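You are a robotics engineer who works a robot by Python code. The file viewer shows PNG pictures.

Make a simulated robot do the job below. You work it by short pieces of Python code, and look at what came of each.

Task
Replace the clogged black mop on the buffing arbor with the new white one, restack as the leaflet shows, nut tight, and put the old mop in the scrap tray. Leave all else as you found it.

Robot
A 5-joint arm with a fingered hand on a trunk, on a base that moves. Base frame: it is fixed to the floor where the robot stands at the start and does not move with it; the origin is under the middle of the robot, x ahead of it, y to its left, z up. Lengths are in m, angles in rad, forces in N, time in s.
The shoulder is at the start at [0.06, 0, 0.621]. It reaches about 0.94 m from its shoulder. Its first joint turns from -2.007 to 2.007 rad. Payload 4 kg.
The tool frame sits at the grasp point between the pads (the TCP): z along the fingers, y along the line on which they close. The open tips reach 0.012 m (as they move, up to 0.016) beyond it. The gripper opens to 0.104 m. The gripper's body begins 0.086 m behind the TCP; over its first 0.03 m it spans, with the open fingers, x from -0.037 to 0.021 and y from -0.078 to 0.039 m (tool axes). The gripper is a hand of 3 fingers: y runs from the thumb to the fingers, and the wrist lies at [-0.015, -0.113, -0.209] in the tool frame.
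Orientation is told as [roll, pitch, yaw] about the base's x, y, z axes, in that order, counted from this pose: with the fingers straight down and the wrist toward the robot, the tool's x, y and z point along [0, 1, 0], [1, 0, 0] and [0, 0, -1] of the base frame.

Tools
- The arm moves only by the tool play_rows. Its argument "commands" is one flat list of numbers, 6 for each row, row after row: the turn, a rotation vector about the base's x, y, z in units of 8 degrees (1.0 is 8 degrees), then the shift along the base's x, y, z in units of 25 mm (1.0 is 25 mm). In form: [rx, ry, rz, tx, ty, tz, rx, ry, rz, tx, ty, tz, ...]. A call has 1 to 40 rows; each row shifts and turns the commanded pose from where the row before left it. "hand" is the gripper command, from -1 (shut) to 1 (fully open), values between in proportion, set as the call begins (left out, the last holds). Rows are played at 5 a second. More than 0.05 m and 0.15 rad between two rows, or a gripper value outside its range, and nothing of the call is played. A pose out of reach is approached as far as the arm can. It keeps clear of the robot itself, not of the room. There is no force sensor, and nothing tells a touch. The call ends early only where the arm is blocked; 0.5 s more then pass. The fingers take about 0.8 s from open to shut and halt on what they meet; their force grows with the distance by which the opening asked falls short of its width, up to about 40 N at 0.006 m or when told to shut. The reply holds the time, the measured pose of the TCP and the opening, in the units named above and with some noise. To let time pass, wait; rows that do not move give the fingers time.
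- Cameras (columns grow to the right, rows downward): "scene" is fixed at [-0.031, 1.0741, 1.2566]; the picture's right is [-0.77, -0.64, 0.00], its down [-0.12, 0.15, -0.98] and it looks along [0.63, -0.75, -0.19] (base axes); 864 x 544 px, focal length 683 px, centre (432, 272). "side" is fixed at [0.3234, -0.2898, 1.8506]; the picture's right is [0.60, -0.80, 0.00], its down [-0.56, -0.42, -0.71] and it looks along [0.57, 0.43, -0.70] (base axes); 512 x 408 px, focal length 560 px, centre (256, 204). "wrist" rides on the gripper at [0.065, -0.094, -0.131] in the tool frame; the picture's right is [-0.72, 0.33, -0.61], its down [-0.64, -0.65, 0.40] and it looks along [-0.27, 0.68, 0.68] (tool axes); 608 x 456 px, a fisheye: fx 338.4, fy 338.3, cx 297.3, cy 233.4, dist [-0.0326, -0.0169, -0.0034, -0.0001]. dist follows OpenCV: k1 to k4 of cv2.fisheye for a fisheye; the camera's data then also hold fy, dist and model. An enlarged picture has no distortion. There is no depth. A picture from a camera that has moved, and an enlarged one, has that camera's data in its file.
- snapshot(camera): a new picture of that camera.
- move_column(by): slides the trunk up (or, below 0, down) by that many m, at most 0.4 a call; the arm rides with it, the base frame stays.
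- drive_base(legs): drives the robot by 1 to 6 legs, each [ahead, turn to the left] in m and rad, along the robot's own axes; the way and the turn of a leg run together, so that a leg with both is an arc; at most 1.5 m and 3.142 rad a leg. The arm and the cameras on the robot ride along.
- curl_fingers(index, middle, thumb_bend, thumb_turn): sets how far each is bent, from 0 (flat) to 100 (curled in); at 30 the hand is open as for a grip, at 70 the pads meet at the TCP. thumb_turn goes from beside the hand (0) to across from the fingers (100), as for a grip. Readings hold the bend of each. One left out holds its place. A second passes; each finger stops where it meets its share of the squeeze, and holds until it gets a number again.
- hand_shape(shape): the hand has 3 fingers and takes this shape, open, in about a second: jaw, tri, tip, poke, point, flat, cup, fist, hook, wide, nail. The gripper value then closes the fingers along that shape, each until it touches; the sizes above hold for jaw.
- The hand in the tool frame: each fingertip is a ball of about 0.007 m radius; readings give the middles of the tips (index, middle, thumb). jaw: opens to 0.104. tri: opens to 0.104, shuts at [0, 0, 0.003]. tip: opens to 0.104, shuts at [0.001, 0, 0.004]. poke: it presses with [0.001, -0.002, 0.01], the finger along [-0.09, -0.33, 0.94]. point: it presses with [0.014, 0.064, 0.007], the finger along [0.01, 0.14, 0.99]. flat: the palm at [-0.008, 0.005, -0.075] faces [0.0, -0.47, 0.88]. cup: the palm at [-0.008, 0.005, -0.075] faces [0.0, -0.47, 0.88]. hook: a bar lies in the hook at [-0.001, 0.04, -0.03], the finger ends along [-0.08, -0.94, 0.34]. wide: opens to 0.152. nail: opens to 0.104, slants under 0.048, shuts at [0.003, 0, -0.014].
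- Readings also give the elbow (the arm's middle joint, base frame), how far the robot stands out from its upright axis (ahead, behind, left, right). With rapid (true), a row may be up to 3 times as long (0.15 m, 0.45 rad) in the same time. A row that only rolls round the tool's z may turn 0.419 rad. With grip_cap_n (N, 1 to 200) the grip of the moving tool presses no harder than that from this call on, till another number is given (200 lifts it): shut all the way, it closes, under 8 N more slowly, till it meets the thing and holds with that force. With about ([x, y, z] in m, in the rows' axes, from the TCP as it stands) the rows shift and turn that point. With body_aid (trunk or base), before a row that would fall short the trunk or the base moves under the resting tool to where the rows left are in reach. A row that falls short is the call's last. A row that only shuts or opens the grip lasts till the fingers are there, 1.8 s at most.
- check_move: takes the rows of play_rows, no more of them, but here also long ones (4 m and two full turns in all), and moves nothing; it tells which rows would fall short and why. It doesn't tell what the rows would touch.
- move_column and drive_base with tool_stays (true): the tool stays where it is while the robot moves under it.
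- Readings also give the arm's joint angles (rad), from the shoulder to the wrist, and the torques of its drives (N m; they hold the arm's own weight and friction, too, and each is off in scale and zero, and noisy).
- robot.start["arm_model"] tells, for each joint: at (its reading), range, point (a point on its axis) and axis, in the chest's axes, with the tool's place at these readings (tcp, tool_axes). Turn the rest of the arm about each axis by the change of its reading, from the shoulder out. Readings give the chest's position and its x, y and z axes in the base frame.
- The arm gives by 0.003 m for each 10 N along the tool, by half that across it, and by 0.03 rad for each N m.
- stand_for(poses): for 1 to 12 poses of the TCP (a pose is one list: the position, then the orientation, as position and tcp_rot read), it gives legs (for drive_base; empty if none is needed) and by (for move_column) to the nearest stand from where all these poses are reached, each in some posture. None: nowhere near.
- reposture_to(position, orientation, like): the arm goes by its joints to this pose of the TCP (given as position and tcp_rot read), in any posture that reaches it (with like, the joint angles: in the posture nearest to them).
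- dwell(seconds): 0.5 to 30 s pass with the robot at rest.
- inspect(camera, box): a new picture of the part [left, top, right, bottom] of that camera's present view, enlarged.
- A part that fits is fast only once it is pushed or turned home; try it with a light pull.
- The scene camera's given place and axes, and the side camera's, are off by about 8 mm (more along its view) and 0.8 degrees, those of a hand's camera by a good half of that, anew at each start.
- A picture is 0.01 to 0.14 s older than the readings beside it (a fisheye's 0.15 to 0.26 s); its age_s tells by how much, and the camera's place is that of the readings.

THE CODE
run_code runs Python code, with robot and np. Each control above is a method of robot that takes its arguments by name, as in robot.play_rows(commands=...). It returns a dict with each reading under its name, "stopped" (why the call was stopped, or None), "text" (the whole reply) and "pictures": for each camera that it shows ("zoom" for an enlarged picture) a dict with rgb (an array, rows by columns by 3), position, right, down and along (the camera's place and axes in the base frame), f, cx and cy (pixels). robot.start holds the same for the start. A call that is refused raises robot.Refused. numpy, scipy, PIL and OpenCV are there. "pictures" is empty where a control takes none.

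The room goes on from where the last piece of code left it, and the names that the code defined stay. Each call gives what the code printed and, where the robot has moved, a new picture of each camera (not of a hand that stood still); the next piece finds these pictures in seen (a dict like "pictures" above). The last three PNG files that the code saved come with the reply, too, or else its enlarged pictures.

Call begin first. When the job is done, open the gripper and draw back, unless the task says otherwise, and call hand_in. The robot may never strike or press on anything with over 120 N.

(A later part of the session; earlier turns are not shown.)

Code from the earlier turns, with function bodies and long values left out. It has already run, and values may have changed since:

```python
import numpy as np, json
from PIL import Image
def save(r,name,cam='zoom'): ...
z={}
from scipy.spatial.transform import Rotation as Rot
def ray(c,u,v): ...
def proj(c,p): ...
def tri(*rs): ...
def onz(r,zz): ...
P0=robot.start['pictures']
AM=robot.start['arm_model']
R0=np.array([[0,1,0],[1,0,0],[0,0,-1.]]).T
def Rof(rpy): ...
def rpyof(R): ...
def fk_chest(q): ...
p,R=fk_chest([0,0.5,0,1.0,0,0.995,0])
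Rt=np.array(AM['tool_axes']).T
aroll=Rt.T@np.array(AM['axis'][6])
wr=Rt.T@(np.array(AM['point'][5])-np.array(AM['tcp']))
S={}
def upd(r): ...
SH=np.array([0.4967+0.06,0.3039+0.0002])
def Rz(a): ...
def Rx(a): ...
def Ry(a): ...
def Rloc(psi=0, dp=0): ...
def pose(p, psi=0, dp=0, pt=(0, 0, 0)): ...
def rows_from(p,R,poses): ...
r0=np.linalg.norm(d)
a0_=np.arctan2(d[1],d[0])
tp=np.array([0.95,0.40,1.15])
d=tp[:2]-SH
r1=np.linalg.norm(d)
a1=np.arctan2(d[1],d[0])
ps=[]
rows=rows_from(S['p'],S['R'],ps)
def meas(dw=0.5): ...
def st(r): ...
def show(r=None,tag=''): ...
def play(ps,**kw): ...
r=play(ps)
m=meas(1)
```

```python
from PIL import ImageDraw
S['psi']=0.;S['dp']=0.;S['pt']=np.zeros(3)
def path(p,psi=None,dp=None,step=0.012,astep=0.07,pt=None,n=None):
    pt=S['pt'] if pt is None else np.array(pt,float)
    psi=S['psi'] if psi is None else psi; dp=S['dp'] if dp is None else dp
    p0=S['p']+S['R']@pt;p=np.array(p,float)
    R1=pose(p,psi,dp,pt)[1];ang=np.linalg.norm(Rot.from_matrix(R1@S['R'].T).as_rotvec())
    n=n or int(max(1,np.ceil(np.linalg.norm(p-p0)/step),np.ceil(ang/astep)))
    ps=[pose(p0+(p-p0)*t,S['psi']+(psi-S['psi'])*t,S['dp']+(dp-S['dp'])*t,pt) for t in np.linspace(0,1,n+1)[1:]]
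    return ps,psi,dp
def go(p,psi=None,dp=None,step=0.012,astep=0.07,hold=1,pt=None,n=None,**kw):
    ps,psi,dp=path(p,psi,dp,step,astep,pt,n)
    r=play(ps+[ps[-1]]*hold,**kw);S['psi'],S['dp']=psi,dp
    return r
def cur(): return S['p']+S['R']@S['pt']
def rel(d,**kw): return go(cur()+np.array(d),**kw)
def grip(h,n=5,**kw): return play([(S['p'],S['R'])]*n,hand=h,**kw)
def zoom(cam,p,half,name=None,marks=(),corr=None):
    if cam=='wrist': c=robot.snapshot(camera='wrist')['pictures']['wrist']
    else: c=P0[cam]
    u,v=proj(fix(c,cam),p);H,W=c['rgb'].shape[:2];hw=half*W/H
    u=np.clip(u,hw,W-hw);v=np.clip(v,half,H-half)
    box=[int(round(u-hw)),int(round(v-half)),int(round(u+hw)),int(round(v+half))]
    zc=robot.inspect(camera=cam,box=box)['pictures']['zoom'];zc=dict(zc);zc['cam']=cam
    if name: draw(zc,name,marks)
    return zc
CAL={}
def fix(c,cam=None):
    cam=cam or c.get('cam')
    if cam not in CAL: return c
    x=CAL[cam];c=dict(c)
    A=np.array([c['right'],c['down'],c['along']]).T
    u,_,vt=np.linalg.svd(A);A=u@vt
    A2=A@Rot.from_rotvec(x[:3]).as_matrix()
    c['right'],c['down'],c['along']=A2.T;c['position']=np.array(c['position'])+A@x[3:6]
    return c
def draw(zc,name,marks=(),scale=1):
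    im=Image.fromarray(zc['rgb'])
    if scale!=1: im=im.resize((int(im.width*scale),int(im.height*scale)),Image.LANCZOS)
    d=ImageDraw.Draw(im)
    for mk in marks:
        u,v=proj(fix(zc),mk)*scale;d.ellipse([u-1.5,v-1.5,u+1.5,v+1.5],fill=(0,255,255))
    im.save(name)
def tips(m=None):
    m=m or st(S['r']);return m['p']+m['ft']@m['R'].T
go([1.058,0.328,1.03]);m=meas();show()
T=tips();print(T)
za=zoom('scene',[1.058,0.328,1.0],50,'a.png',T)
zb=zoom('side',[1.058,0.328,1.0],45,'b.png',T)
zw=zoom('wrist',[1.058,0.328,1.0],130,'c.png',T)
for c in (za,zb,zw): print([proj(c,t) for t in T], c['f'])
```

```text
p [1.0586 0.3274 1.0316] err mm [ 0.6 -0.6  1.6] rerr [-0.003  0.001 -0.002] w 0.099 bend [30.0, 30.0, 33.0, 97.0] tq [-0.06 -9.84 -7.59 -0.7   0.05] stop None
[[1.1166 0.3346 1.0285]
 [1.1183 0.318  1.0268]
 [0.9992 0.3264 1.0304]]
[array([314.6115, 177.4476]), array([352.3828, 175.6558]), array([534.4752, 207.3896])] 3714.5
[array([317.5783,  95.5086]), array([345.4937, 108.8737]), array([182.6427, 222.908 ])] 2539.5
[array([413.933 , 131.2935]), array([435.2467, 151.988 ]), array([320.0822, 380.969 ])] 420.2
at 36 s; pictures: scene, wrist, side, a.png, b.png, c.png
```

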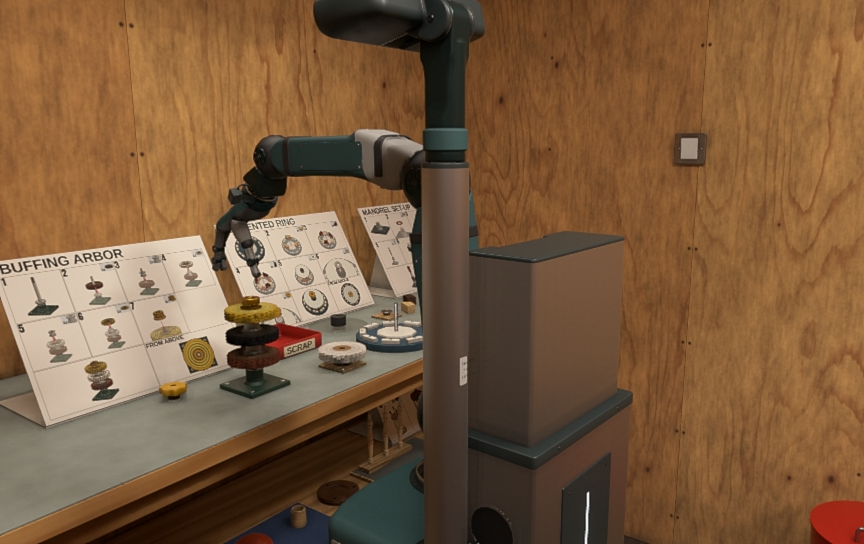

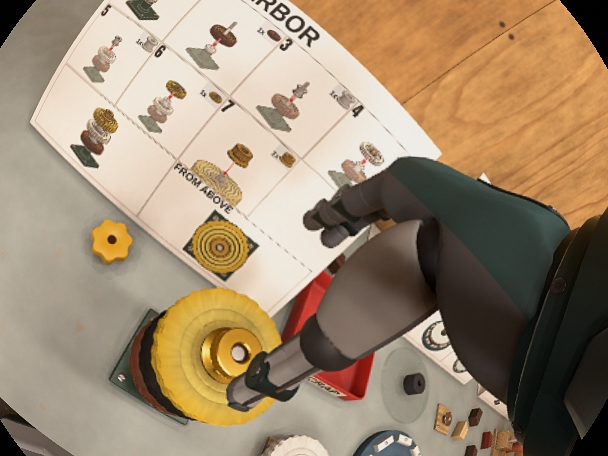

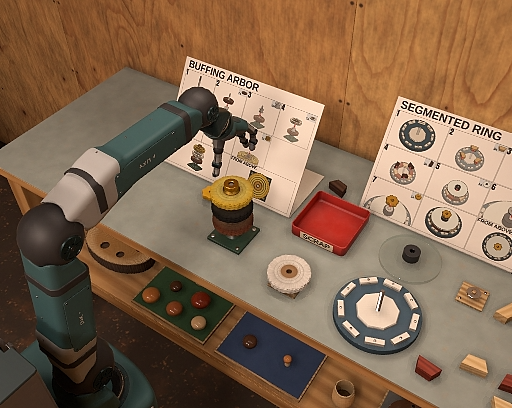

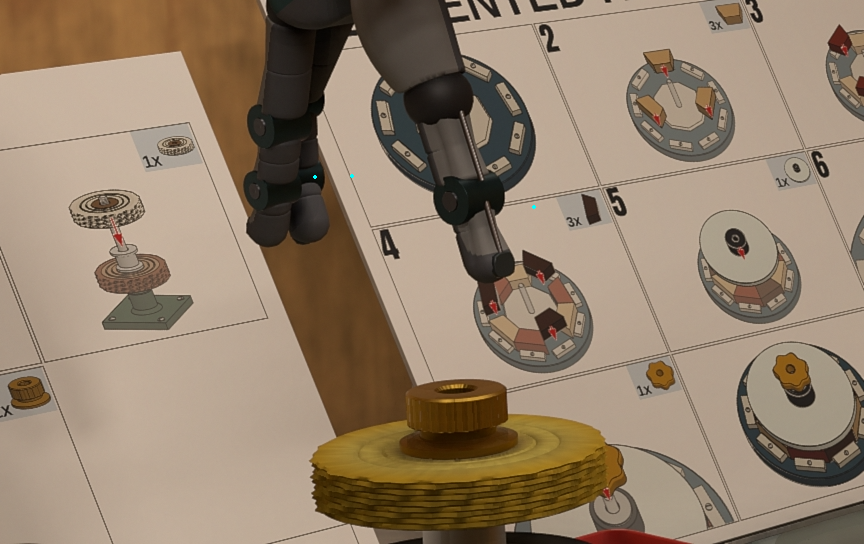

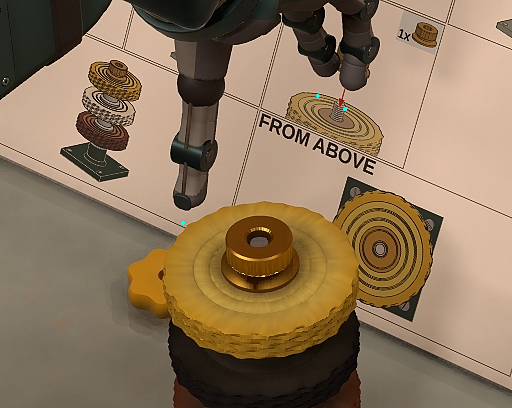

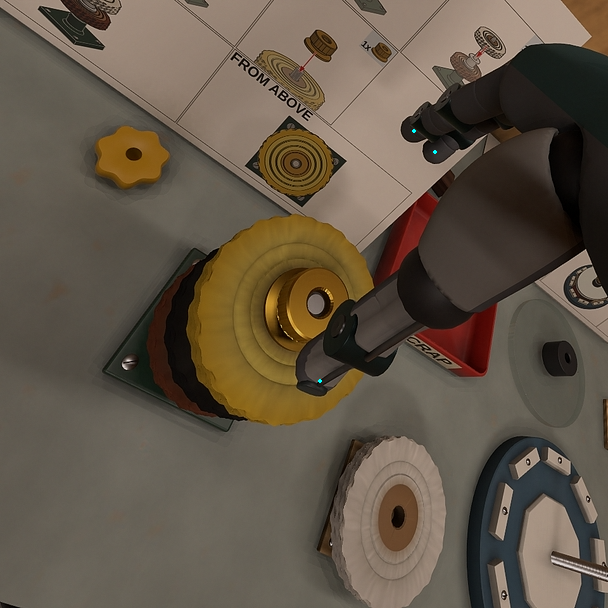

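```python
from scipy.optimize import least_squares
for k,c in (('sa','scene'),('da','side'),('db','side')): z[k]=dict(z[k]);z[k]['cam']=c
OBS=[] # (camera dict, key or 3d point, uv, sigma in m)
def ob(c,k,u,v,s=0.0005): OBS.append(({a:b for a,b in c.items() if a!='rgb'},k,np.array([u,v],float),s))
for c,uv in ((za,[(267,227),(309,224),(487,260)]),(zb,[(326,65),(354,77),(190,193)]),(zw,[(413,130),(436,152),(314,378)])):
    for t,(u,v) in zip(T,uv): ob(c,t.copy(),u,v,0.0012)
ob(z['sa'],'nut',411,56);ob(z['da'],'nut',239,77);ob(za,'nut',456,388);ob(zb,'nut',258.5,236.5);ob(zw,'nut',319,303)
ob(z['sa'],'s1',419,482);ob(z['da'],'s1',161,303);ob(zw,'s1',130,362)
ob(z['sa'],'s2',558,431);ob(z['da'],'s2',266,357)
ob(z['sa'],'white',828,287);ob(z['db'],'white',155,298);ob(zw,'white',398,517)
ob(z['sa'],'knob',60,456);ob(zw,'knob',134,154)
PTS={}
def bundle(verbose=True):
    keys=sorted({o[1] for o in OBS if isinstance(o[1],str)})
    cams=['scene','side','wrist']
    x0=np.concatenate([CAL.get(c,np.zeros(6)) for c in cams]+[PTS.get(k,tri(*[ray(fix(o[0]),*o[2]) for o in OBS if isinstance(o[1],str) and o[1]==k])[0]) for k in keys])
    def res(x):
        out=[]
        for i,c in enumerate(cams):
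            CAL[c]=x[6*i:6*i+6];s=0.6 if c=='wrist' else 1
            out+=list(x[6*i:6*i+3]/(0.012*s))+list(x[6*i+3:6*i+6]/(np.array([.006,.006,.012])*(0.4 if c=='wrist' else 1)))
        for i,k in enumerate(keys): PTS[k]=x[18+3*i:21+3*i]
        for c,k,uv,s in OBS:
            p=PTS[k] if isinstance(k,str) else k;cf=fix(c)
            dist=np.linalg.norm(p-cf['position'])
            out+=list((proj(cf,p)-uv)/c['f']*dist/s)
        return np.array(out)
    sol=least_squares(res,x0,x_scale=0.01);rr=res(sol.x)
    if verbose:
        print(CAL);print(PTS)
        print([(o[0]['cam'][:2],o[1] if isinstance(o[1],str) else 't',tuple(np.round(rr[18+2*i:20+2*i]*o[3]*1000,1).tolist())) for i,o in enumerate(OBS)])
bundle()
go([1.02,0.45,0.95]) if False else None
go([1.0,0.25,1.04]);m=meas();show()
T2=tips()
za2=zoom('scene',[1.0,0.25,1.0],50,'a.png',list(T2)+list(PTS.values()))
zb2=zoom('side',[1.0,0.25,1.0],55,'b.png',list(T2)+list(PTS.values()))
zw2=zoom('wrist',[1.05,0.27,0.92],130,'c.png',list(T2)+list(PTS.values()))
for c in (za2,zb2,zw2): print([proj(fix(c),t) for t in T2],{k:proj(fix(c),t) for k,t in PTS.items()}, c['f'])
```

```text
{'scene': array([ 0.0095,  0.0041,  0.0034,  0.0038, -0.004 ,  0.0198]), 'side': array([-0.0087, -0.0009,  0.0004, -0.0027,  0.0036,  0.0085]), 'wrist': array([-0.0061, -0.0037, -0.0064,  0.0013, -0.0009, -0.0038])}
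{'knob': array([1.107 , 0.4447, 0.8257]), 'nut': array([1.0377, 0.3166, 0.9788]), 's1': array([0.9993, 0.35  , 0.8129]), 's2': array([1.0031, 0.2767, 0.8135]), 'white': array([0.9991, 0.125 , 0.8422])}
[('sc', 't', (1.0, 0.0)), ('sc', 't', (-0.2, 0.4)), ('sc', 't', (1.7, -0.9)), ('si', 't', (-0.7, -0.3)), ('si', 't', (-0.7, 0.5)), ('si', 't', (-0.5, -0.2)), ('wr', 't', (-0.1, 0.4)), ('wr', 't', (-1.2, -0.4)), ('wr', 't', (1.7, -1.8)), ('sc', 'nut', (-0.2, -0.1)), ('si', 'nut', (0.1, 0.3)), ('sc', 'nut', (-0.3, -0.0)), ('si', 'nut', (0.1, -0.2)), ('wr', 'nut', (-0.1, 0.4)), ('sc', 's1', (0.0, -0.1)), ('si', 's1', (0.2, 0.0)), ('wr', 's1', (-0.1, -0.1)), ('sc', 's2', (0.2, 0.2)), ('si', 's2', (0.0, -0.3)), ('sc', 'white', (-0.3, 0.0)), ('si', 'white', (-0.1, 0.2)), ('wr', 'white', (0.2, 0.1)), ('sc', 'knob', (0.1, 0.0)), ('wr', 'knob', (-0.0, -0.1))]
 p [1.0014 0.2501 1.0413] err mm [1.4 0.1 1.3] rerr [-0.001 -0.005  0.   ] w 0.099 bend [30.0, 30.0, 33.0, 97.0] tq [ 0.   -6.52 -7.65 -0.7   0.05] stop None
[array([327.3548, 145.6306]), array([367.1437, 144.9701]), array([514.4846, 182.8989])] {'knob': array([-210.0105,  830.1741]), 'nut': array([210.4321, 349.8702]), 's1': array([220.6454, 861.1139]), 's2': array([387.8485, 800.5366]), 'white': array([710.5365, 627.3816])} 3714.5
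[array([321.6204, 100.7591]), array([343.5494, 115.523 ]), array([178.8574, 203.6834])] {'knob': array([134.2604, 180.5384]), 'nut': array([208.1468, 148.6232]), 's1': array([140.7822, 343.3685]), 's2': array([231.2404, 389.5567]), 'white': array([422.976 , 476.3129])} 2078.9
[array([525.251 , 202.5706]), array([544.6784, 221.4827]), array([437.5719, 426.15  ])] {'knob': array([186.6823, 139.4147]), 'nut': array([354.8714, 208.9051]), 's1': array([214.7508, 314.3276]), 's2': array([310.6141, 349.2724]), 'white': array([474.7085, 415.875 ])} 387.9
at 39 s; pictures: scene, wrist, side, a.png, b.png, c.png
```

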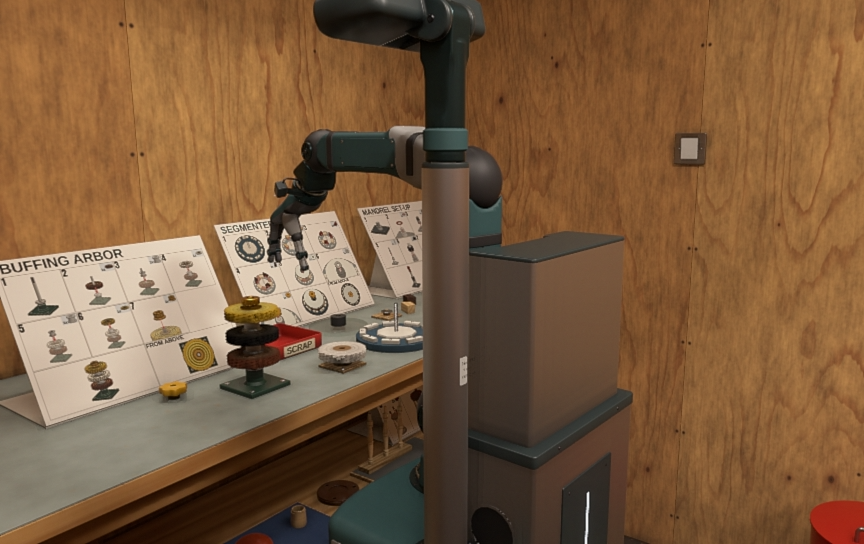

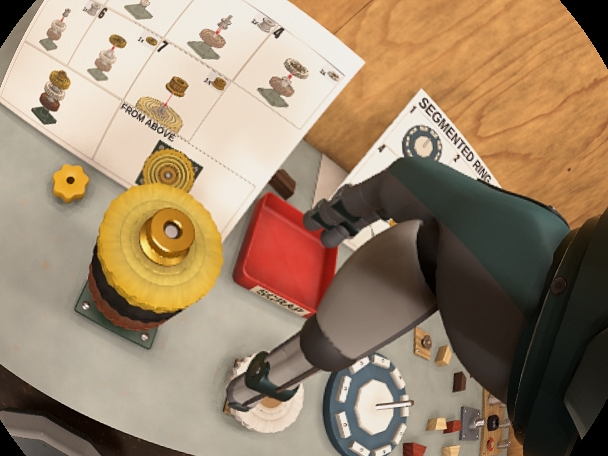

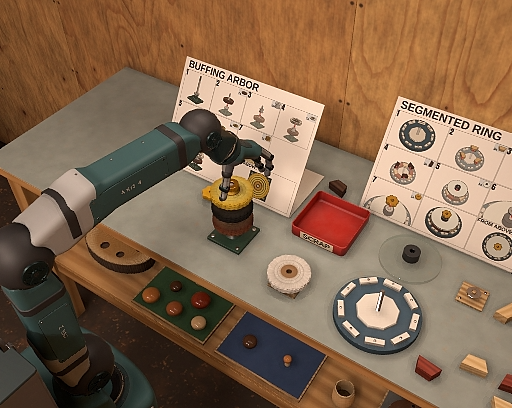

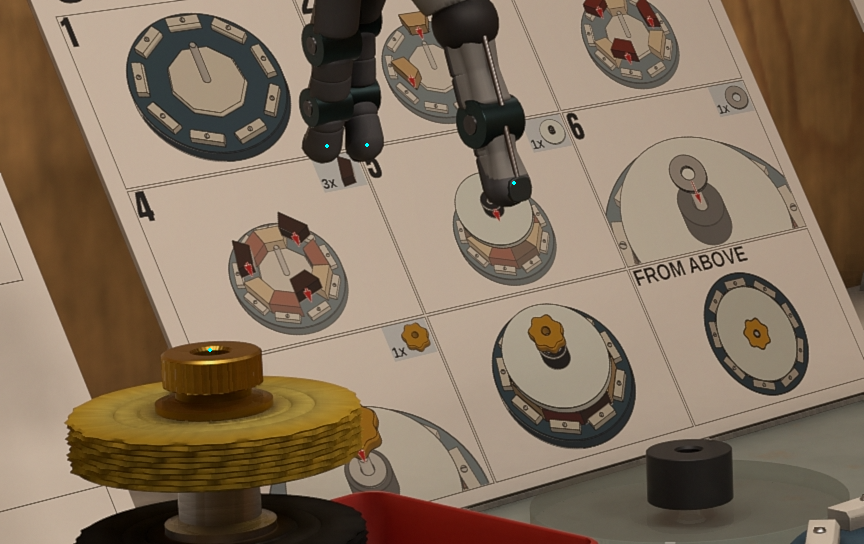

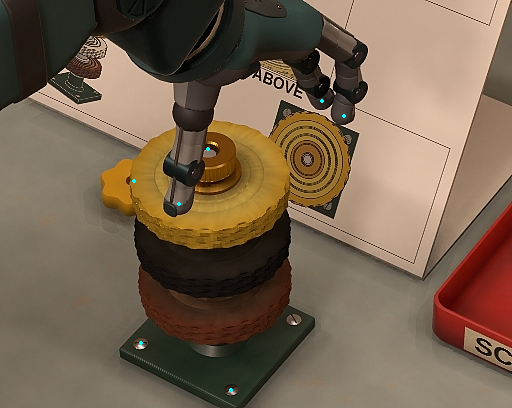

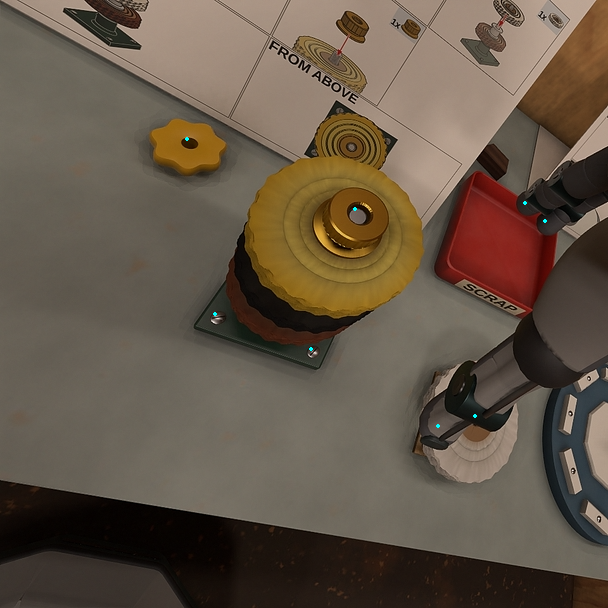

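```python
for c,uv in ((za2,[(322,144),(364,143),(505,186)]),(zb2,[(320,99),(343,114),(178,203)])):
    for t,(u,v) in zip(T2,uv): ob(c,t.copy(),u,v,0.0012)
ob(zw2,'nut',359.5,212.5);ob(zw2,'s1',216.5,318);ob(zw2,'s2',312.5,353);ob(zw2,'knob',187.5,143.5);ob(za2,'nut',211,350.5)
bundle()
N=PTS['nut']
def silw(c,p,u1,u2,v):
    c=fix(c);r1=ray(c,u1,v);r2=ray(c,u2,v)
    d1=r1[1][:2]/np.linalg.norm(r1[1][:2]);d2=r2[1][:2]/np.linalg.norm(r2[1][:2]);q=p[:2]-c['position'][:2]
    cr=lambda a,b:a[0]*b[1]-a[1]*b[0]
    return cr(d1,q),cr(d2,q)
def zat(c,p,u,v,r=0):
    # height where the ray meets the near side of a cylinder of radius r about p
    c=fix(c);o,d=ray(c,u,v);t=(np.linalg.norm(p[:2]-o[:2])-r)/np.linalg.norm(d[:2]);return o[2]+t*d[2]
print('nut',silw(za2,N,162,263,368),'flange',silw(za2,N,155,274,405),'yellow',silw(za2,N,68,361,430),'spacer',silw(za2,N,178,262,505),silw(za2,N,165,278,525))
print('nut top',zat(za2,N,212,362,.017),'knurl bottom',zat(za2,N,214,396,.017),'flange bot',zat(za2,N,215,420,.02),'yel top',zat(za2,N,215,446,.05),'yel bot',zat(za2,N,217,491,.05))
c=z['sa']
print('spacer fl',zat(c,N,418,212,.0195),zat(c,N,418,218,.0195),'black',zat(c,N,420,239,.05),zat(c,N,420,277,.05),'sp2',zat(c,N,424,313,.0195),zat(c,N,424,320,.0195),'brown',zat(c,N,426,345,.05),zat(c,N,426,382,.05))
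print('table',tri(ray(fix(z['sa']),418,517),ray(fix(z['da']),137,320)),tri(ray(fix(z['sa']),592,449),ray(fix(z['da']),273,386)))
zn=zoom('wrist',N,38,'a.png');zn2=zoom('scene',N,45,'b.png');zn3=zoom('side',N,34,'c.png')
```

```text
{'scene': array([ 0.0064,  0.0059,  0.0052,  0.008 , -0.0071, -0.0033]), 'side': array([-0.0128, -0.0057,  0.0073,  0.0036,  0.0004, -0.0091]), 'wrist': array([-0.0054, -0.0089, -0.0027,  0.0022, -0.0017, -0.0086])}
{'knob': array([1.106 , 0.4485, 0.8231]), 'nut': array([1.0371, 0.3165, 0.9778]), 's1': array([0.9968, 0.352 , 0.8095]), 's2': array([1.0004, 0.2771, 0.81  ]), 'white': array([0.9966, 0.123 , 0.8386])}
[('sc', 't', (1.4, 0.0)), ('sc', 't', (-0.0, 0.3)), ('sc', 't', (1.0, -1.1)), ('si', 't', (-1.2, -0.5)), ('si', 't', (-1.3, 0.1)), ('si', 't', (0.1, -0.6)), ('wr', 't', (-0.2, 1.5)), ('wr', 't', (-1.4, 0.4)), ('wr', 't', (2.8, -3.8)), ('sc', 'nut', (-0.1, -0.1)), ('si', 'nut', (0.3, 0.3)), ('sc', 'nut', (-0.2, -0.0)), ('si', 'nut', (0.3, -0.2)), ('wr', 'nut', (0.5, 0.3)), ('sc', 's1', (0.0, 0.1)), ('si', 's1', (-0.2, 0.0)), ('wr', 's1', (0.3, 0.3)), ('sc', 's2', (0.6, 0.1)), ('si', 's2', (-0.0, -0.1)), ('sc', 'white', (-0.5, 0.1)), ('si', 'white', (0.0, 0.2)), ('wr', 'white', (0.2, 0.2)), ('sc', 'knob', (-0.2, 0.1)), ('wr', 'knob', (-0.2, 0.8)), ('sc', 't', (0.6, 0.6)), ('sc', 't', (-0.5, 0.7)), ('sc', 't', (0.9, -1.2)), ('si', 't', (0.0, 0.1)), ('si', 't', (-0.8, -0.2)), ('si', 't', (0.9, -0.6)), ('wr', 'nut', (-0.9, 0.3)), ('wr', 's1', (-0.1, -0.4)), ('wr', 's2', (-0.2, -0.5)), ('wr', 'knob', (0.2, -0.6)), ('sc', 'nut', (-0.2, -0.2))]
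nut (np.float64(-0.016663354890556592), np.float64(0.01741657249957862)) flange (np.float64(-0.01972044137204132), np.float64(0.020508028788070898)) yellow (np.float64(-0.04919463823874859), np.float64(0.049913123270332926)) spacer (np.float64(-0.01390595205061873), np.float64(0.014638470320451513)) (np.float64(-0.018680026110375336), np.float64(0.019759267660564017))
nut top 0.9772348645575344 knurl bottom 0.9651758578260444 flange bot 0.9573593457057459 yel top 0.9554750484840367 yel bot 0.9397945602769837
spacer fl 0.9153631271535274 0.9127830954980871 black 0.912172517903773 0.8961357700839863 sp2 0.8714829445291182 0.8684359500457829 brown 0.8670483030792431 0.851234036152263
table (array([0.9853, 0.3611, 0.7997]), [0.0004, 0.0004]) (array([0.9922, 0.2661, 0.8005]), [0.0004, 0.0004])
at 39 s; pictures: a.png, b.png, c.png
```

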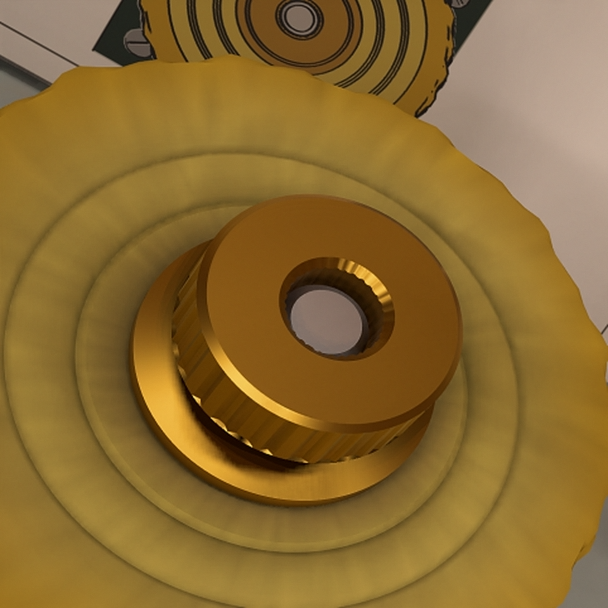

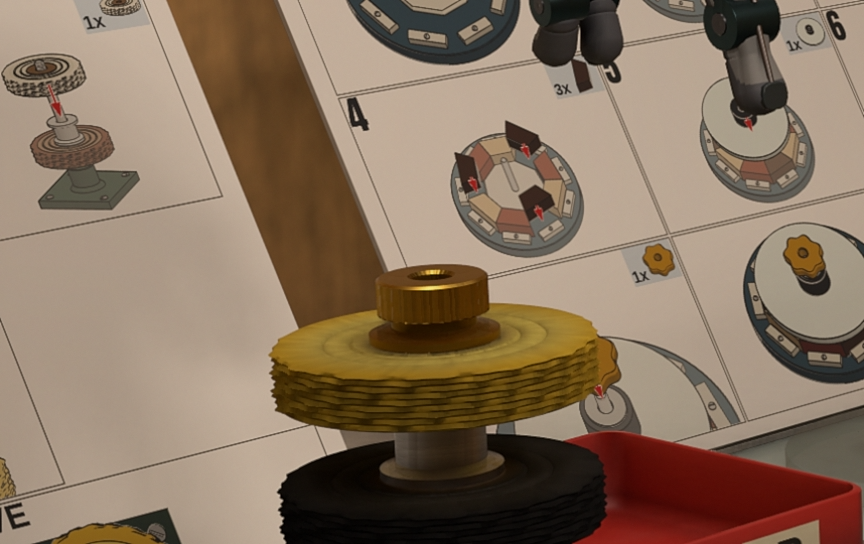

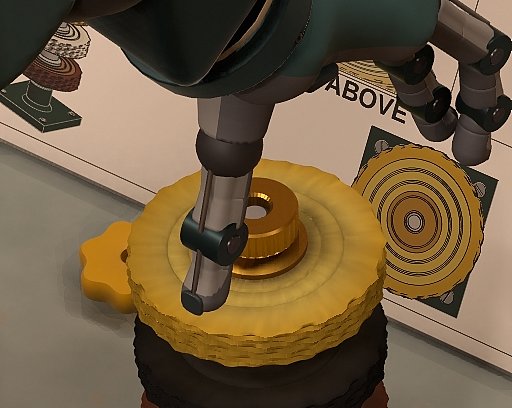

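```python
go([0.98,0.30,1.07])
for sh in ['tip','tri','jaw','wide']:
    r=robot.hand_shape(shape=sh);print(sh,r['fingertips'],r['grip_width'])
    for h in ([0,-0.2,-0.35] if sh!='wide' else [0.7,0.5,0.3]):
        r=grip(h,n=6);print('  ',h,r['fingertips'],r['grip_width'],r['bend'])
    zoom('scene',[0.98,0.30,1.11],60,sh+'.png')
show()
```

```text
tip [[0.0006, 0.0566, 0.0021], [-0.0094, -0.0031, -0.0454], [0.0, -0.0594, 0.0013]] 0.1007
   0 [[0.0008, 0.0329, 0.0037], [-0.0088, -0.0031, -0.047], [0.0007, -0.033, 0.0027]] 0.0505 [50.0, 93.0, 52.0, 100.0]
   -0.2 [[0.0003, 0.0268, 0.0036], [-0.0089, -0.0039, -0.0469], [-0.0004, -0.0289, 0.003]] 0.0414 [54.0, 93.0, 54.0, 100.0]
   -0.35 [[0.0002, 0.0241, 0.0036], [-0.0089, -0.0039, -0.0469], [-0.0003, -0.025, 0.0029]] 0.0346 [56.0, 93.0, 56.0, 100.0]
tri [[0.0082, 0.057, 0.0034], [-0.0087, 0.055, 0.0036], [0.0004, -0.0595, 0.0017]] 0.1007
   0 [[0.0077, 0.0333, 0.0032], [-0.0094, 0.0332, 0.0041], [0.0003, -0.0344, 0.0028]] 0.0514 [50.0, 50.0, 51.0, 100.0]
   -0.2 [[0.0075, 0.0286, 0.0038], [-0.0089, 0.0275, 0.0036], [-0.0006, -0.0291, 0.0031]] 0.0404 [54.0, 54.0, 55.0, 100.0]
   -0.35 [[0.0091, 0.0234, 0.004], [-0.0089, 0.0242, 0.004], [0.0001, -0.0235, 0.0031]] 0.0333 [57.0, 57.0, 57.0, 100.0]
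jaw [[0.005, 0.0554, 0.0035], [-0.0112, 0.0584, 0.0044], [-0.0001, -0.0596, 0.0023]] 0.0985
   0 [[0.0058, 0.0327, 0.0043], [-0.0111, 0.0324, 0.0042], [0.0, -0.034, 0.003]] 0.0517 [50.0, 50.0, 51.0, 100.0]
   -0.2 [[0.0064, 0.0285, 0.0039], [-0.0113, 0.0284, 0.0038], [-0.0005, -0.0282, 0.0034]] 0.0395 [54.0, 54.0, 55.0, 100.0]
   -0.35 [[0.006, 0.0247, 0.0044], [-0.0113, 0.024, 0.0036], [-0.0007, -0.0251, 0.003]] 0.0345 [57.0, 57.0, 56.0, 100.0]
wide [[0.0056, 0.0824, -0.0141], [-0.0115, 0.0795, -0.0109], [-0.0014, -0.0829, -0.0131]] 0.1504
   0.7 [[0.0057, 0.0716, -0.0047], [-0.0105, 0.0718, -0.0037], [0.0014, -0.0724, -0.0056]] 0.1296 [24.0, 23.0, 0.0, 100.0]
   0.5 [[0.0061, 0.0635, 0.0001], [-0.0107, 0.0641, 0.0015], [-0.0003, -0.0643, -0.0008]] 0.113 [28.0, 27.0, 38.0, 97.0]
   0.3 [[0.006, 0.0557, 0.0026], [-0.0105, 0.0564, 0.0041], [0.0001, -0.0569, 0.0021]] 0.0943 [33.0, 32.0, 34.0, 97.0]
 p [0.9806 0.299  1.071 ] err mm [ 0.6 -1.   1. ] rerr [-0.    -0.003  0.   ] w 0.0943 bend [33.0, 32.0, 34.0, 97.0] tq [-0.18 -5.74 -7.46 -0.69  0.03] stop None
at 67 s; pictures: scene, wrist, side, tri.png, jaw.png, wide.png
```

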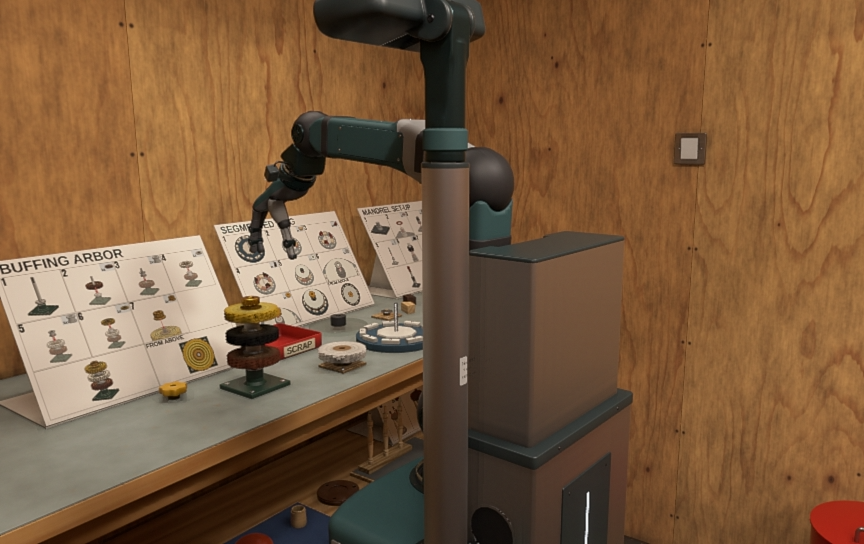

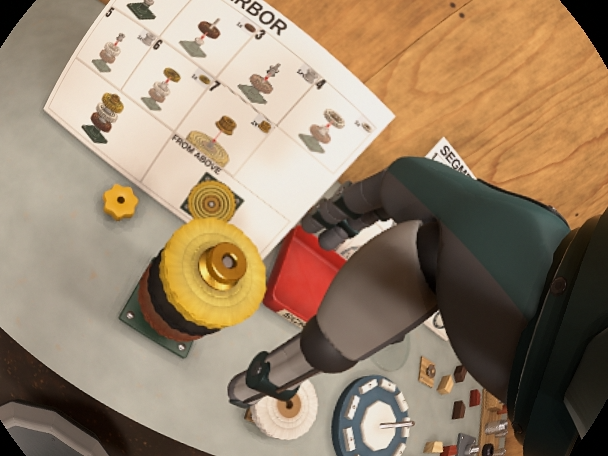

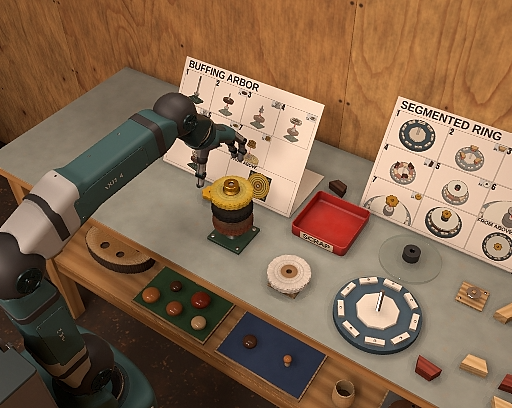

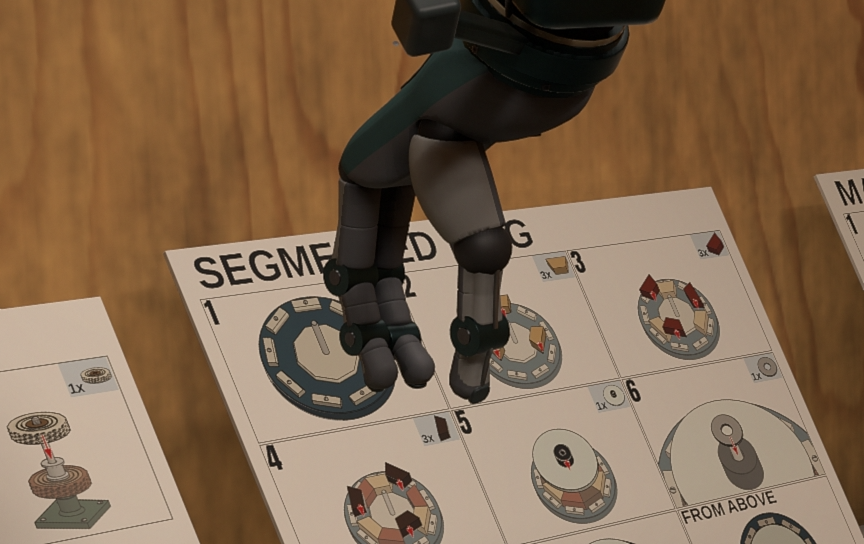

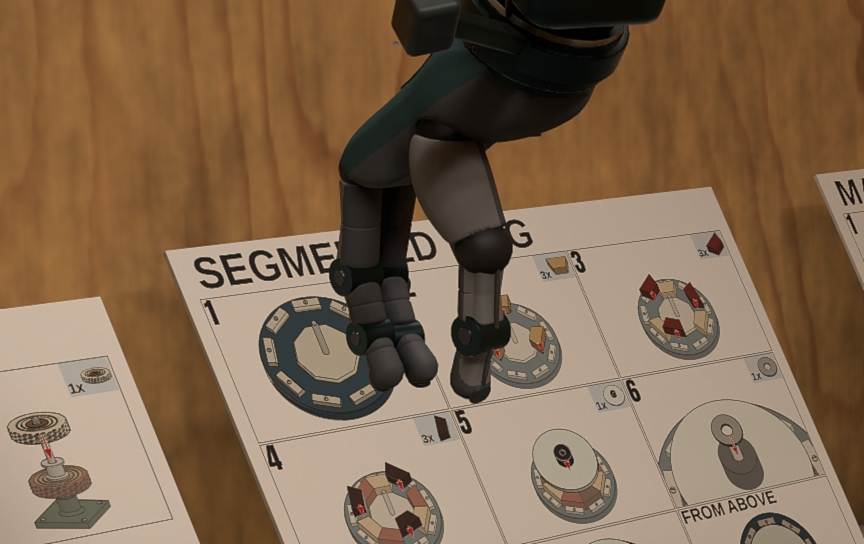

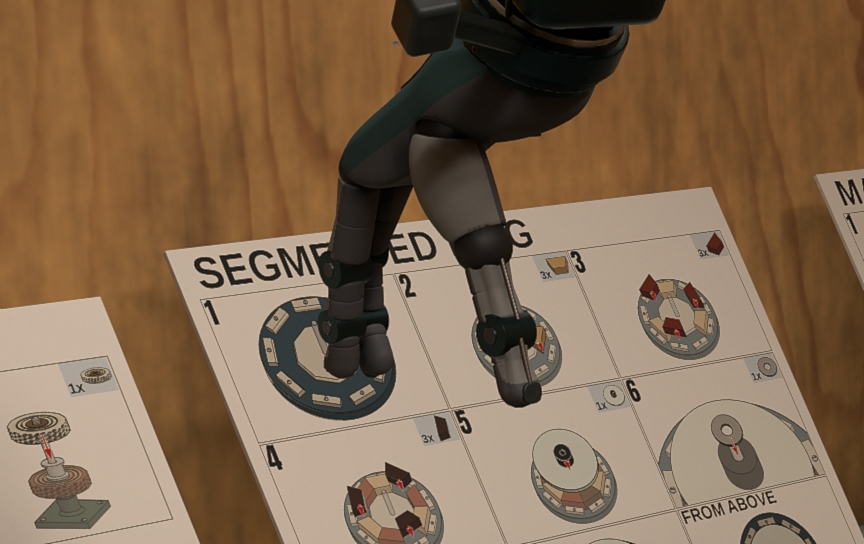

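```python
robot.hand_shape(shape='tri');grip(0.0)
S['pt']=np.array([0,0,0.0035])
NX=np.array([1.0371,0.3165])
go([*NX,1.015]);m=meas();show()
def piv(m=None):
    m=m or st(S['r']);return m['p']+m['R']@S['pt']
for ps_ in [-30,-15,0,15,30,0]:
    go([*NX,1.015],psi=np.radians(ps_),astep=0.1);m=meas();show(tag=ps_);print('    pivot err',np.round((piv()-cur())*1000,1),m['q'])
    if abs(ps_)==30: zoom('scene',[*NX,1.05],90,f'p{ps_}.png',[piv()])
```

```text
p [1.0376 0.3158 1.0206] err mm [ 0.5 -0.7  2.1] rerr [-0.001  0.001  0.005] w 0.0513 bend [50.0, 50.0, 50.0, 100.0] tq [-0.13 -8.69 -7.59 -0.68  0.07] stop None
-30 p [1.0366 0.3152 1.0178] err mm [ 0.3 -0.  -0.4] rerr [ 0.002 -0.006  0.   ] w 0.0513 bend [50.0, 50.0, 50.0, 100.0] tq [ 0.05 -6.34 -7.95 -0.8   0.  ] stop None
    pivot err [ 0.3 -0.  -0.3] [ 0.044 -0.192  0.     1.895  0.     0.665  0.677]
-15 p [1.0388 0.3144 1.0204] err mm [ 1.9 -1.4  2. ] rerr [ 0.001 -0.002  0.001] w 0.0513 bend [50.0, 50.0, 50.0, 100.0] tq [-0.07 -7.91 -7.71 -0.72  0.06] stop None
    pivot err [ 1.9 -1.4  2. ] [ 0.026 -0.11   0.     1.758  0.     0.819  0.33 ]
0 p [1.0383 0.3159 1.0191] err mm [ 1.2 -0.6  0.6] rerr [ 0.001 -0.     0.001] w 0.0513 bend [50.0, 50.0, 50.0, 100.0] tq [-0.17 -8.43 -7.66 -0.66  0.08] stop None
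    pivot err [ 1.2 -0.6  0.6] [ 0.002 -0.075  0.     1.7    0.     0.869  0.   ]
15 p [1.0383 0.3164 1.0185] err mm [ 1.4 -0.8  0.1] rerr [-0.002 -0.     0.001] w 0.0513 bend [50.0, 50.0, 50.0, 100.0] tq [-0.11 -8.27 -7.67 -0.7   0.06] stop None
    pivot err [ 1.4 -0.8  0.1] [-0.024 -0.084  0.     1.716  0.     0.836 -0.332]
30 p [1.038  0.3165 1.0192] err mm [ 1.7 -1.3  1. ] rerr [-0.001 -0.    -0.001] w 0.0513 bend [50.0, 50.0, 50.0, 100.0] tq [-0.12 -7.17 -7.8  -0.74  0.07] stop None
    pivot err [ 1.7 -1.3  1. ] [-0.052 -0.147  0.     1.815  0.     0.703 -0.677]
0 p [1.0384 0.3153 1.0194] err mm [ 1.3 -1.2  0.9] rerr [ 0.001 -0.001  0.001] w 0.0513 bend [50.0, 50.0, 50.0, 100.0] tq [-0.13 -8.54 -7.61 -0.68  0.04] stop None
    pivot err [ 1.3 -1.2  0.9] [ 0.002 -0.073  0.     1.702  0.     0.866  0.   ]
at 85 s; pictures: scene, wrist, side, p-30.png, p30.png
```

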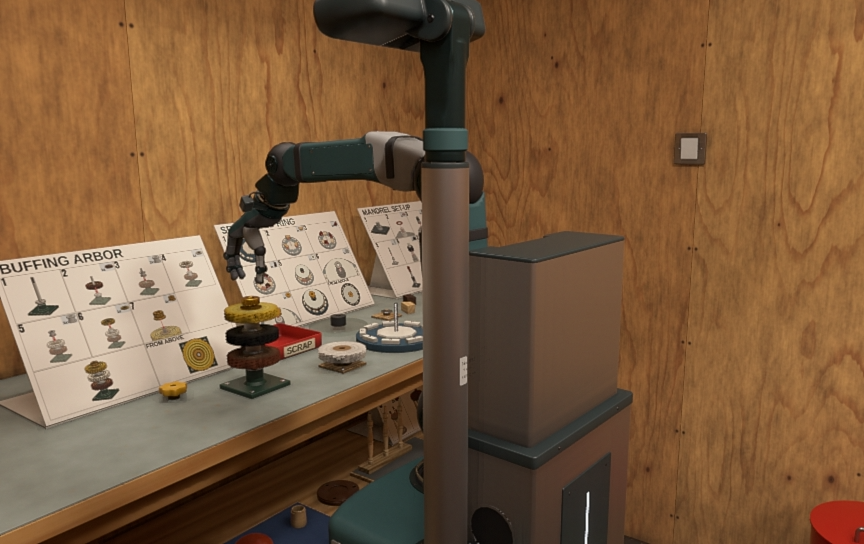

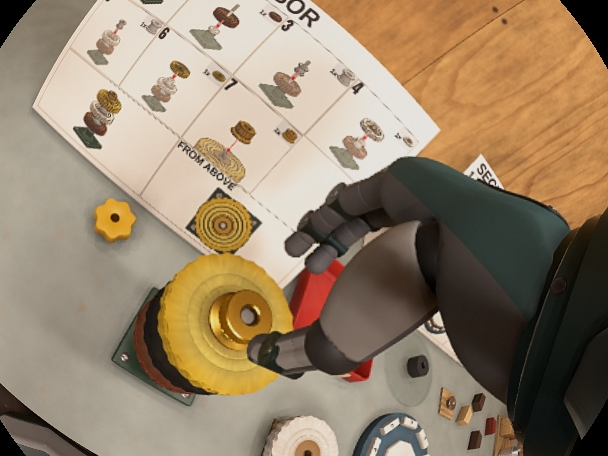

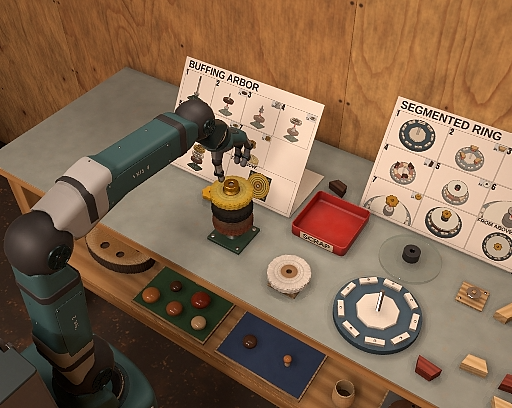

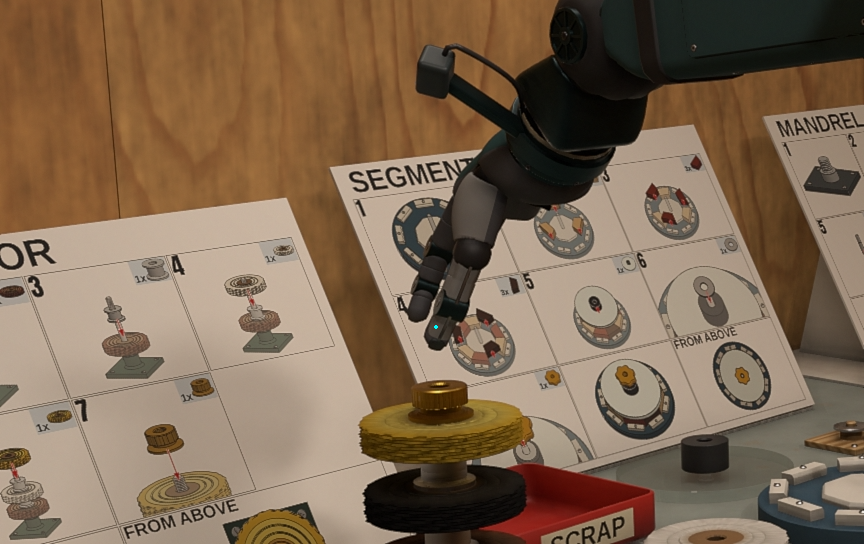

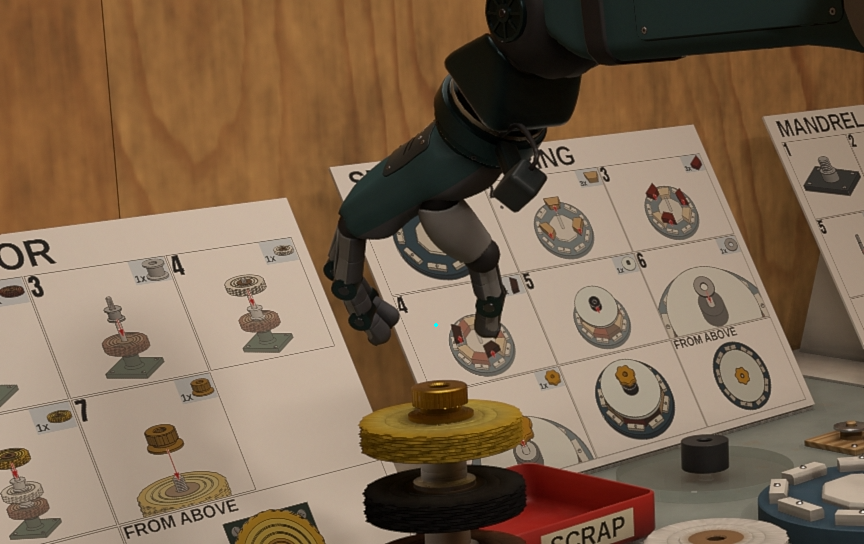

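```python
S['p']=S['p']+np.array([0.0012,-0.0008,0.0009])
go([*NX,0.99],step=0.008);go([*NX,0.9718],step=0.005);m=meas();show()
T=tips();print(T)
za=zoom('scene',[*NX,0.975],45,'a.png',T);zb=zoom('side',[*NX,0.975],34,'b.png',T);zw=zoom('wrist',[*NX,0.975],70,'c.png',list(T)+[PTS['nut']])
print(proj(fix(zw),PTS['nut']),zw['f'])
```

```text
p [1.0371 0.3171 0.9759] err mm [0.  0.6 0.6] rerr [ 0.001 -0.001  0.002] w 0.0513 bend [50.0, 50.0, 50.0, 100.0] tq [-0.18 -8.66 -7.74 -0.66  0.06] stop None
[[1.0695 0.3254 0.972 ]
 [1.0692 0.3083 0.972 ]
 [1.003  0.3174 0.9722]]
[316.8444 282.1218] 1009.5
at 88 s; pictures: scene, wrist, side, a.png, b.png, c.png
```

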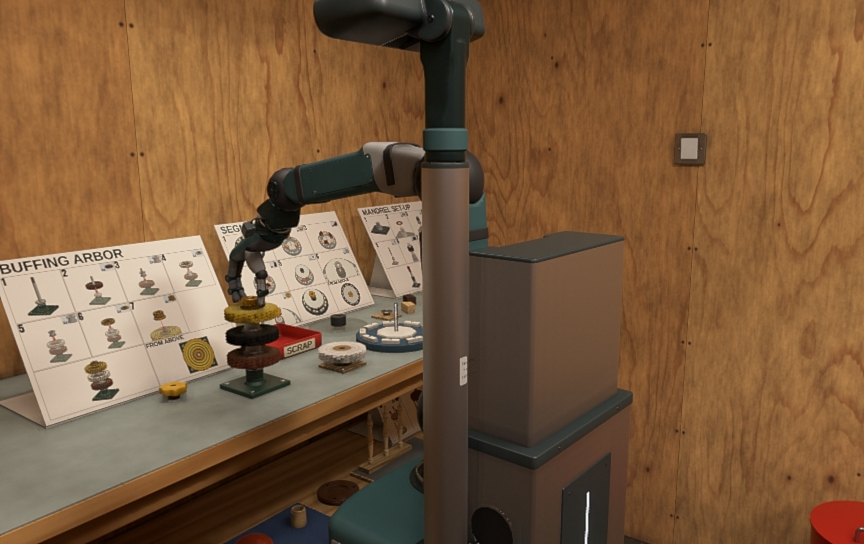

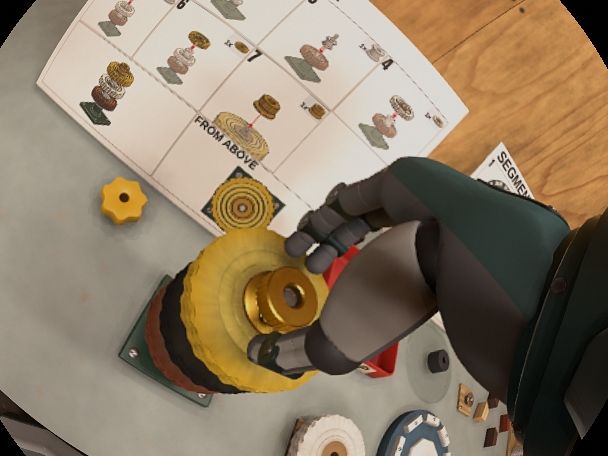

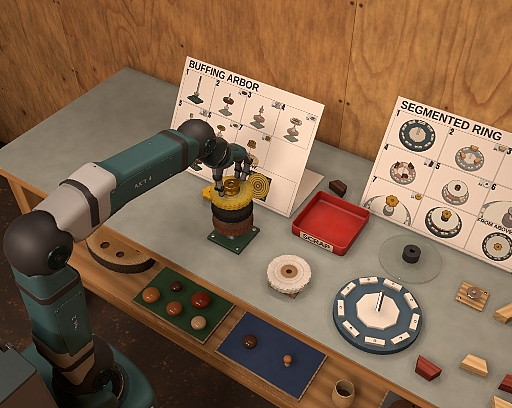

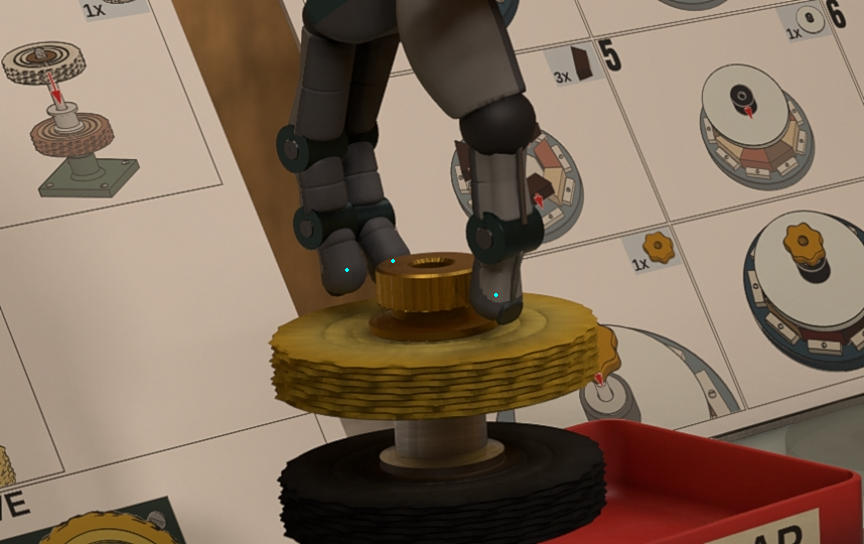

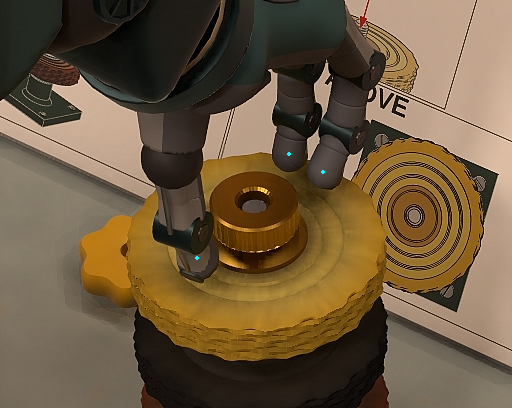

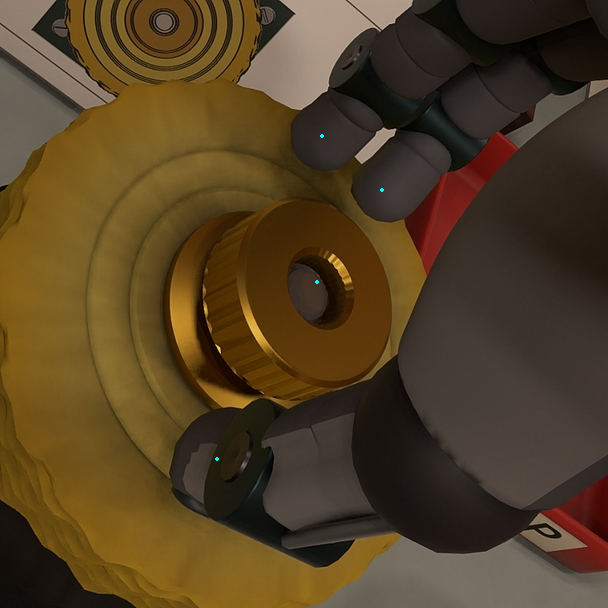

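```python
ob(zw,'nut',321,287)
def showf(tag=''):
    m=st(S['r']);print(tag,'piv err',np.round((piv()-cur())*1000,1),'rerr',np.round(Rot.from_matrix(m['R']@S['R'].T).as_rotvec(),3),'w',m['w'],'tips',np.round(m['ft']*1000,1).tolist(),'tq',m['tq'][[0,1,3,5,6]])
ZN=0.9715
go([*NX,ZN],psi=np.radians(-22));showf('open')
grip(-1,n=7,grip_cap_n=30);showf('closed')
zs=[zoom('wrist',[*NX,0.975],55)]
for a in [-14,-6,2,12,22]:
    go([*NX,ZN],psi=np.radians(a),astep=0.05,hold=2);showf(a)
    zs.append(zoom('wrist',[*NX,0.975],55))
def sheet(ims,name,cols=3,w=400):
    ims=[Image.fromarray(i['rgb'] if isinstance(i,dict) else i) for i in ims];h=int(w*ims[0].height/ims[0].width)
    o=Image.new('RGB',(w*cols,h*((len(ims)+cols-1)//cols)))
    for k,i in enumerate(ims): o.paste(i.resize((w,h),Image.LANCZOS),((k%cols)*w,(k//cols)*h))
    o.save(name)
sheet(zs,'a.png')
za=zoom('scene',[*NX,0.975],45,'b.png')
```

```text
open piv err [ 0.8 -0.3 -0.5] rerr [ 0.    -0.001  0.002] w 0.0513 tips [[8.4, 32.4, 3.9], [-8.7, 32.1, 3.9], [0.2, -34.1, 3.7]] tq [-0.13 -7.19 -8.01 -0.71 -0.01]
closed piv err [-0.1 -1.2 -0. ] rerr [-0.005 -0.005  0.003] w 0.0214 tips [[10.3, 17.9, 3.6], [-8.3, 19.0, 3.9], [0.6, -22.6, 2.5]] tq [ 1.56 -7.07 -7.45 -0.67  0.  ]
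-14 piv err [-0.2 -1.3 -0.3] rerr [ 0.001 -0.002 -0.005] w 0.0212 tips [[10.3, 17.9, 3.6], [-8.5, 17.6, 2.4], [2.8, -22.8, 2.8]] tq [ 0.18 -8.44 -8.27 -1.05  0.  ]
-6 piv err [ 0.1  0.4 -0.4] rerr [ 0.003 -0.002 -0.003] w 0.0211 tips [[10.3, 17.9, 3.6], [-8.4, 17.9, 4.7], [2.0, -22.4, 3.4]] tq [ 0.72 -8.   -7.81 -0.89 -0.11]
2 piv err [ 0.1  0.8 -1.6] rerr [ 0.005 -0.002  0.001] w 0.0216 tips [[9.2, 16.9, 2.3], [-7.4, 18.9, 4.5], [-1.0, -21.8, 2.7]] tq [ 0.82 -8.46 -8.36 -1.19 -0.07]
12 piv err [ 0.   0.9 -1.1] rerr [ 0.005 -0.004 -0.   ] w 0.0217 tips [[7.5, 17.0, 3.6], [-8.9, 18.9, 4.3], [1.9, -21.9, 2.9]] tq [ 0.65 -8.71 -8.36 -1.07 -0.1 ]
22 piv err [ 0.1  1.4 -1.2] rerr [0.001 0.003 0.   ] w 0.0217 tips [[7.3, 16.9, 3.5], [-8.2, 19.1, 3.4], [1.0, -23.2, 2.5]] tq [ 1.42 -7.32 -7.96 -1.42 -0.19]
at 100 s; pictures: scene, wrist, side, a.png, b.png
```

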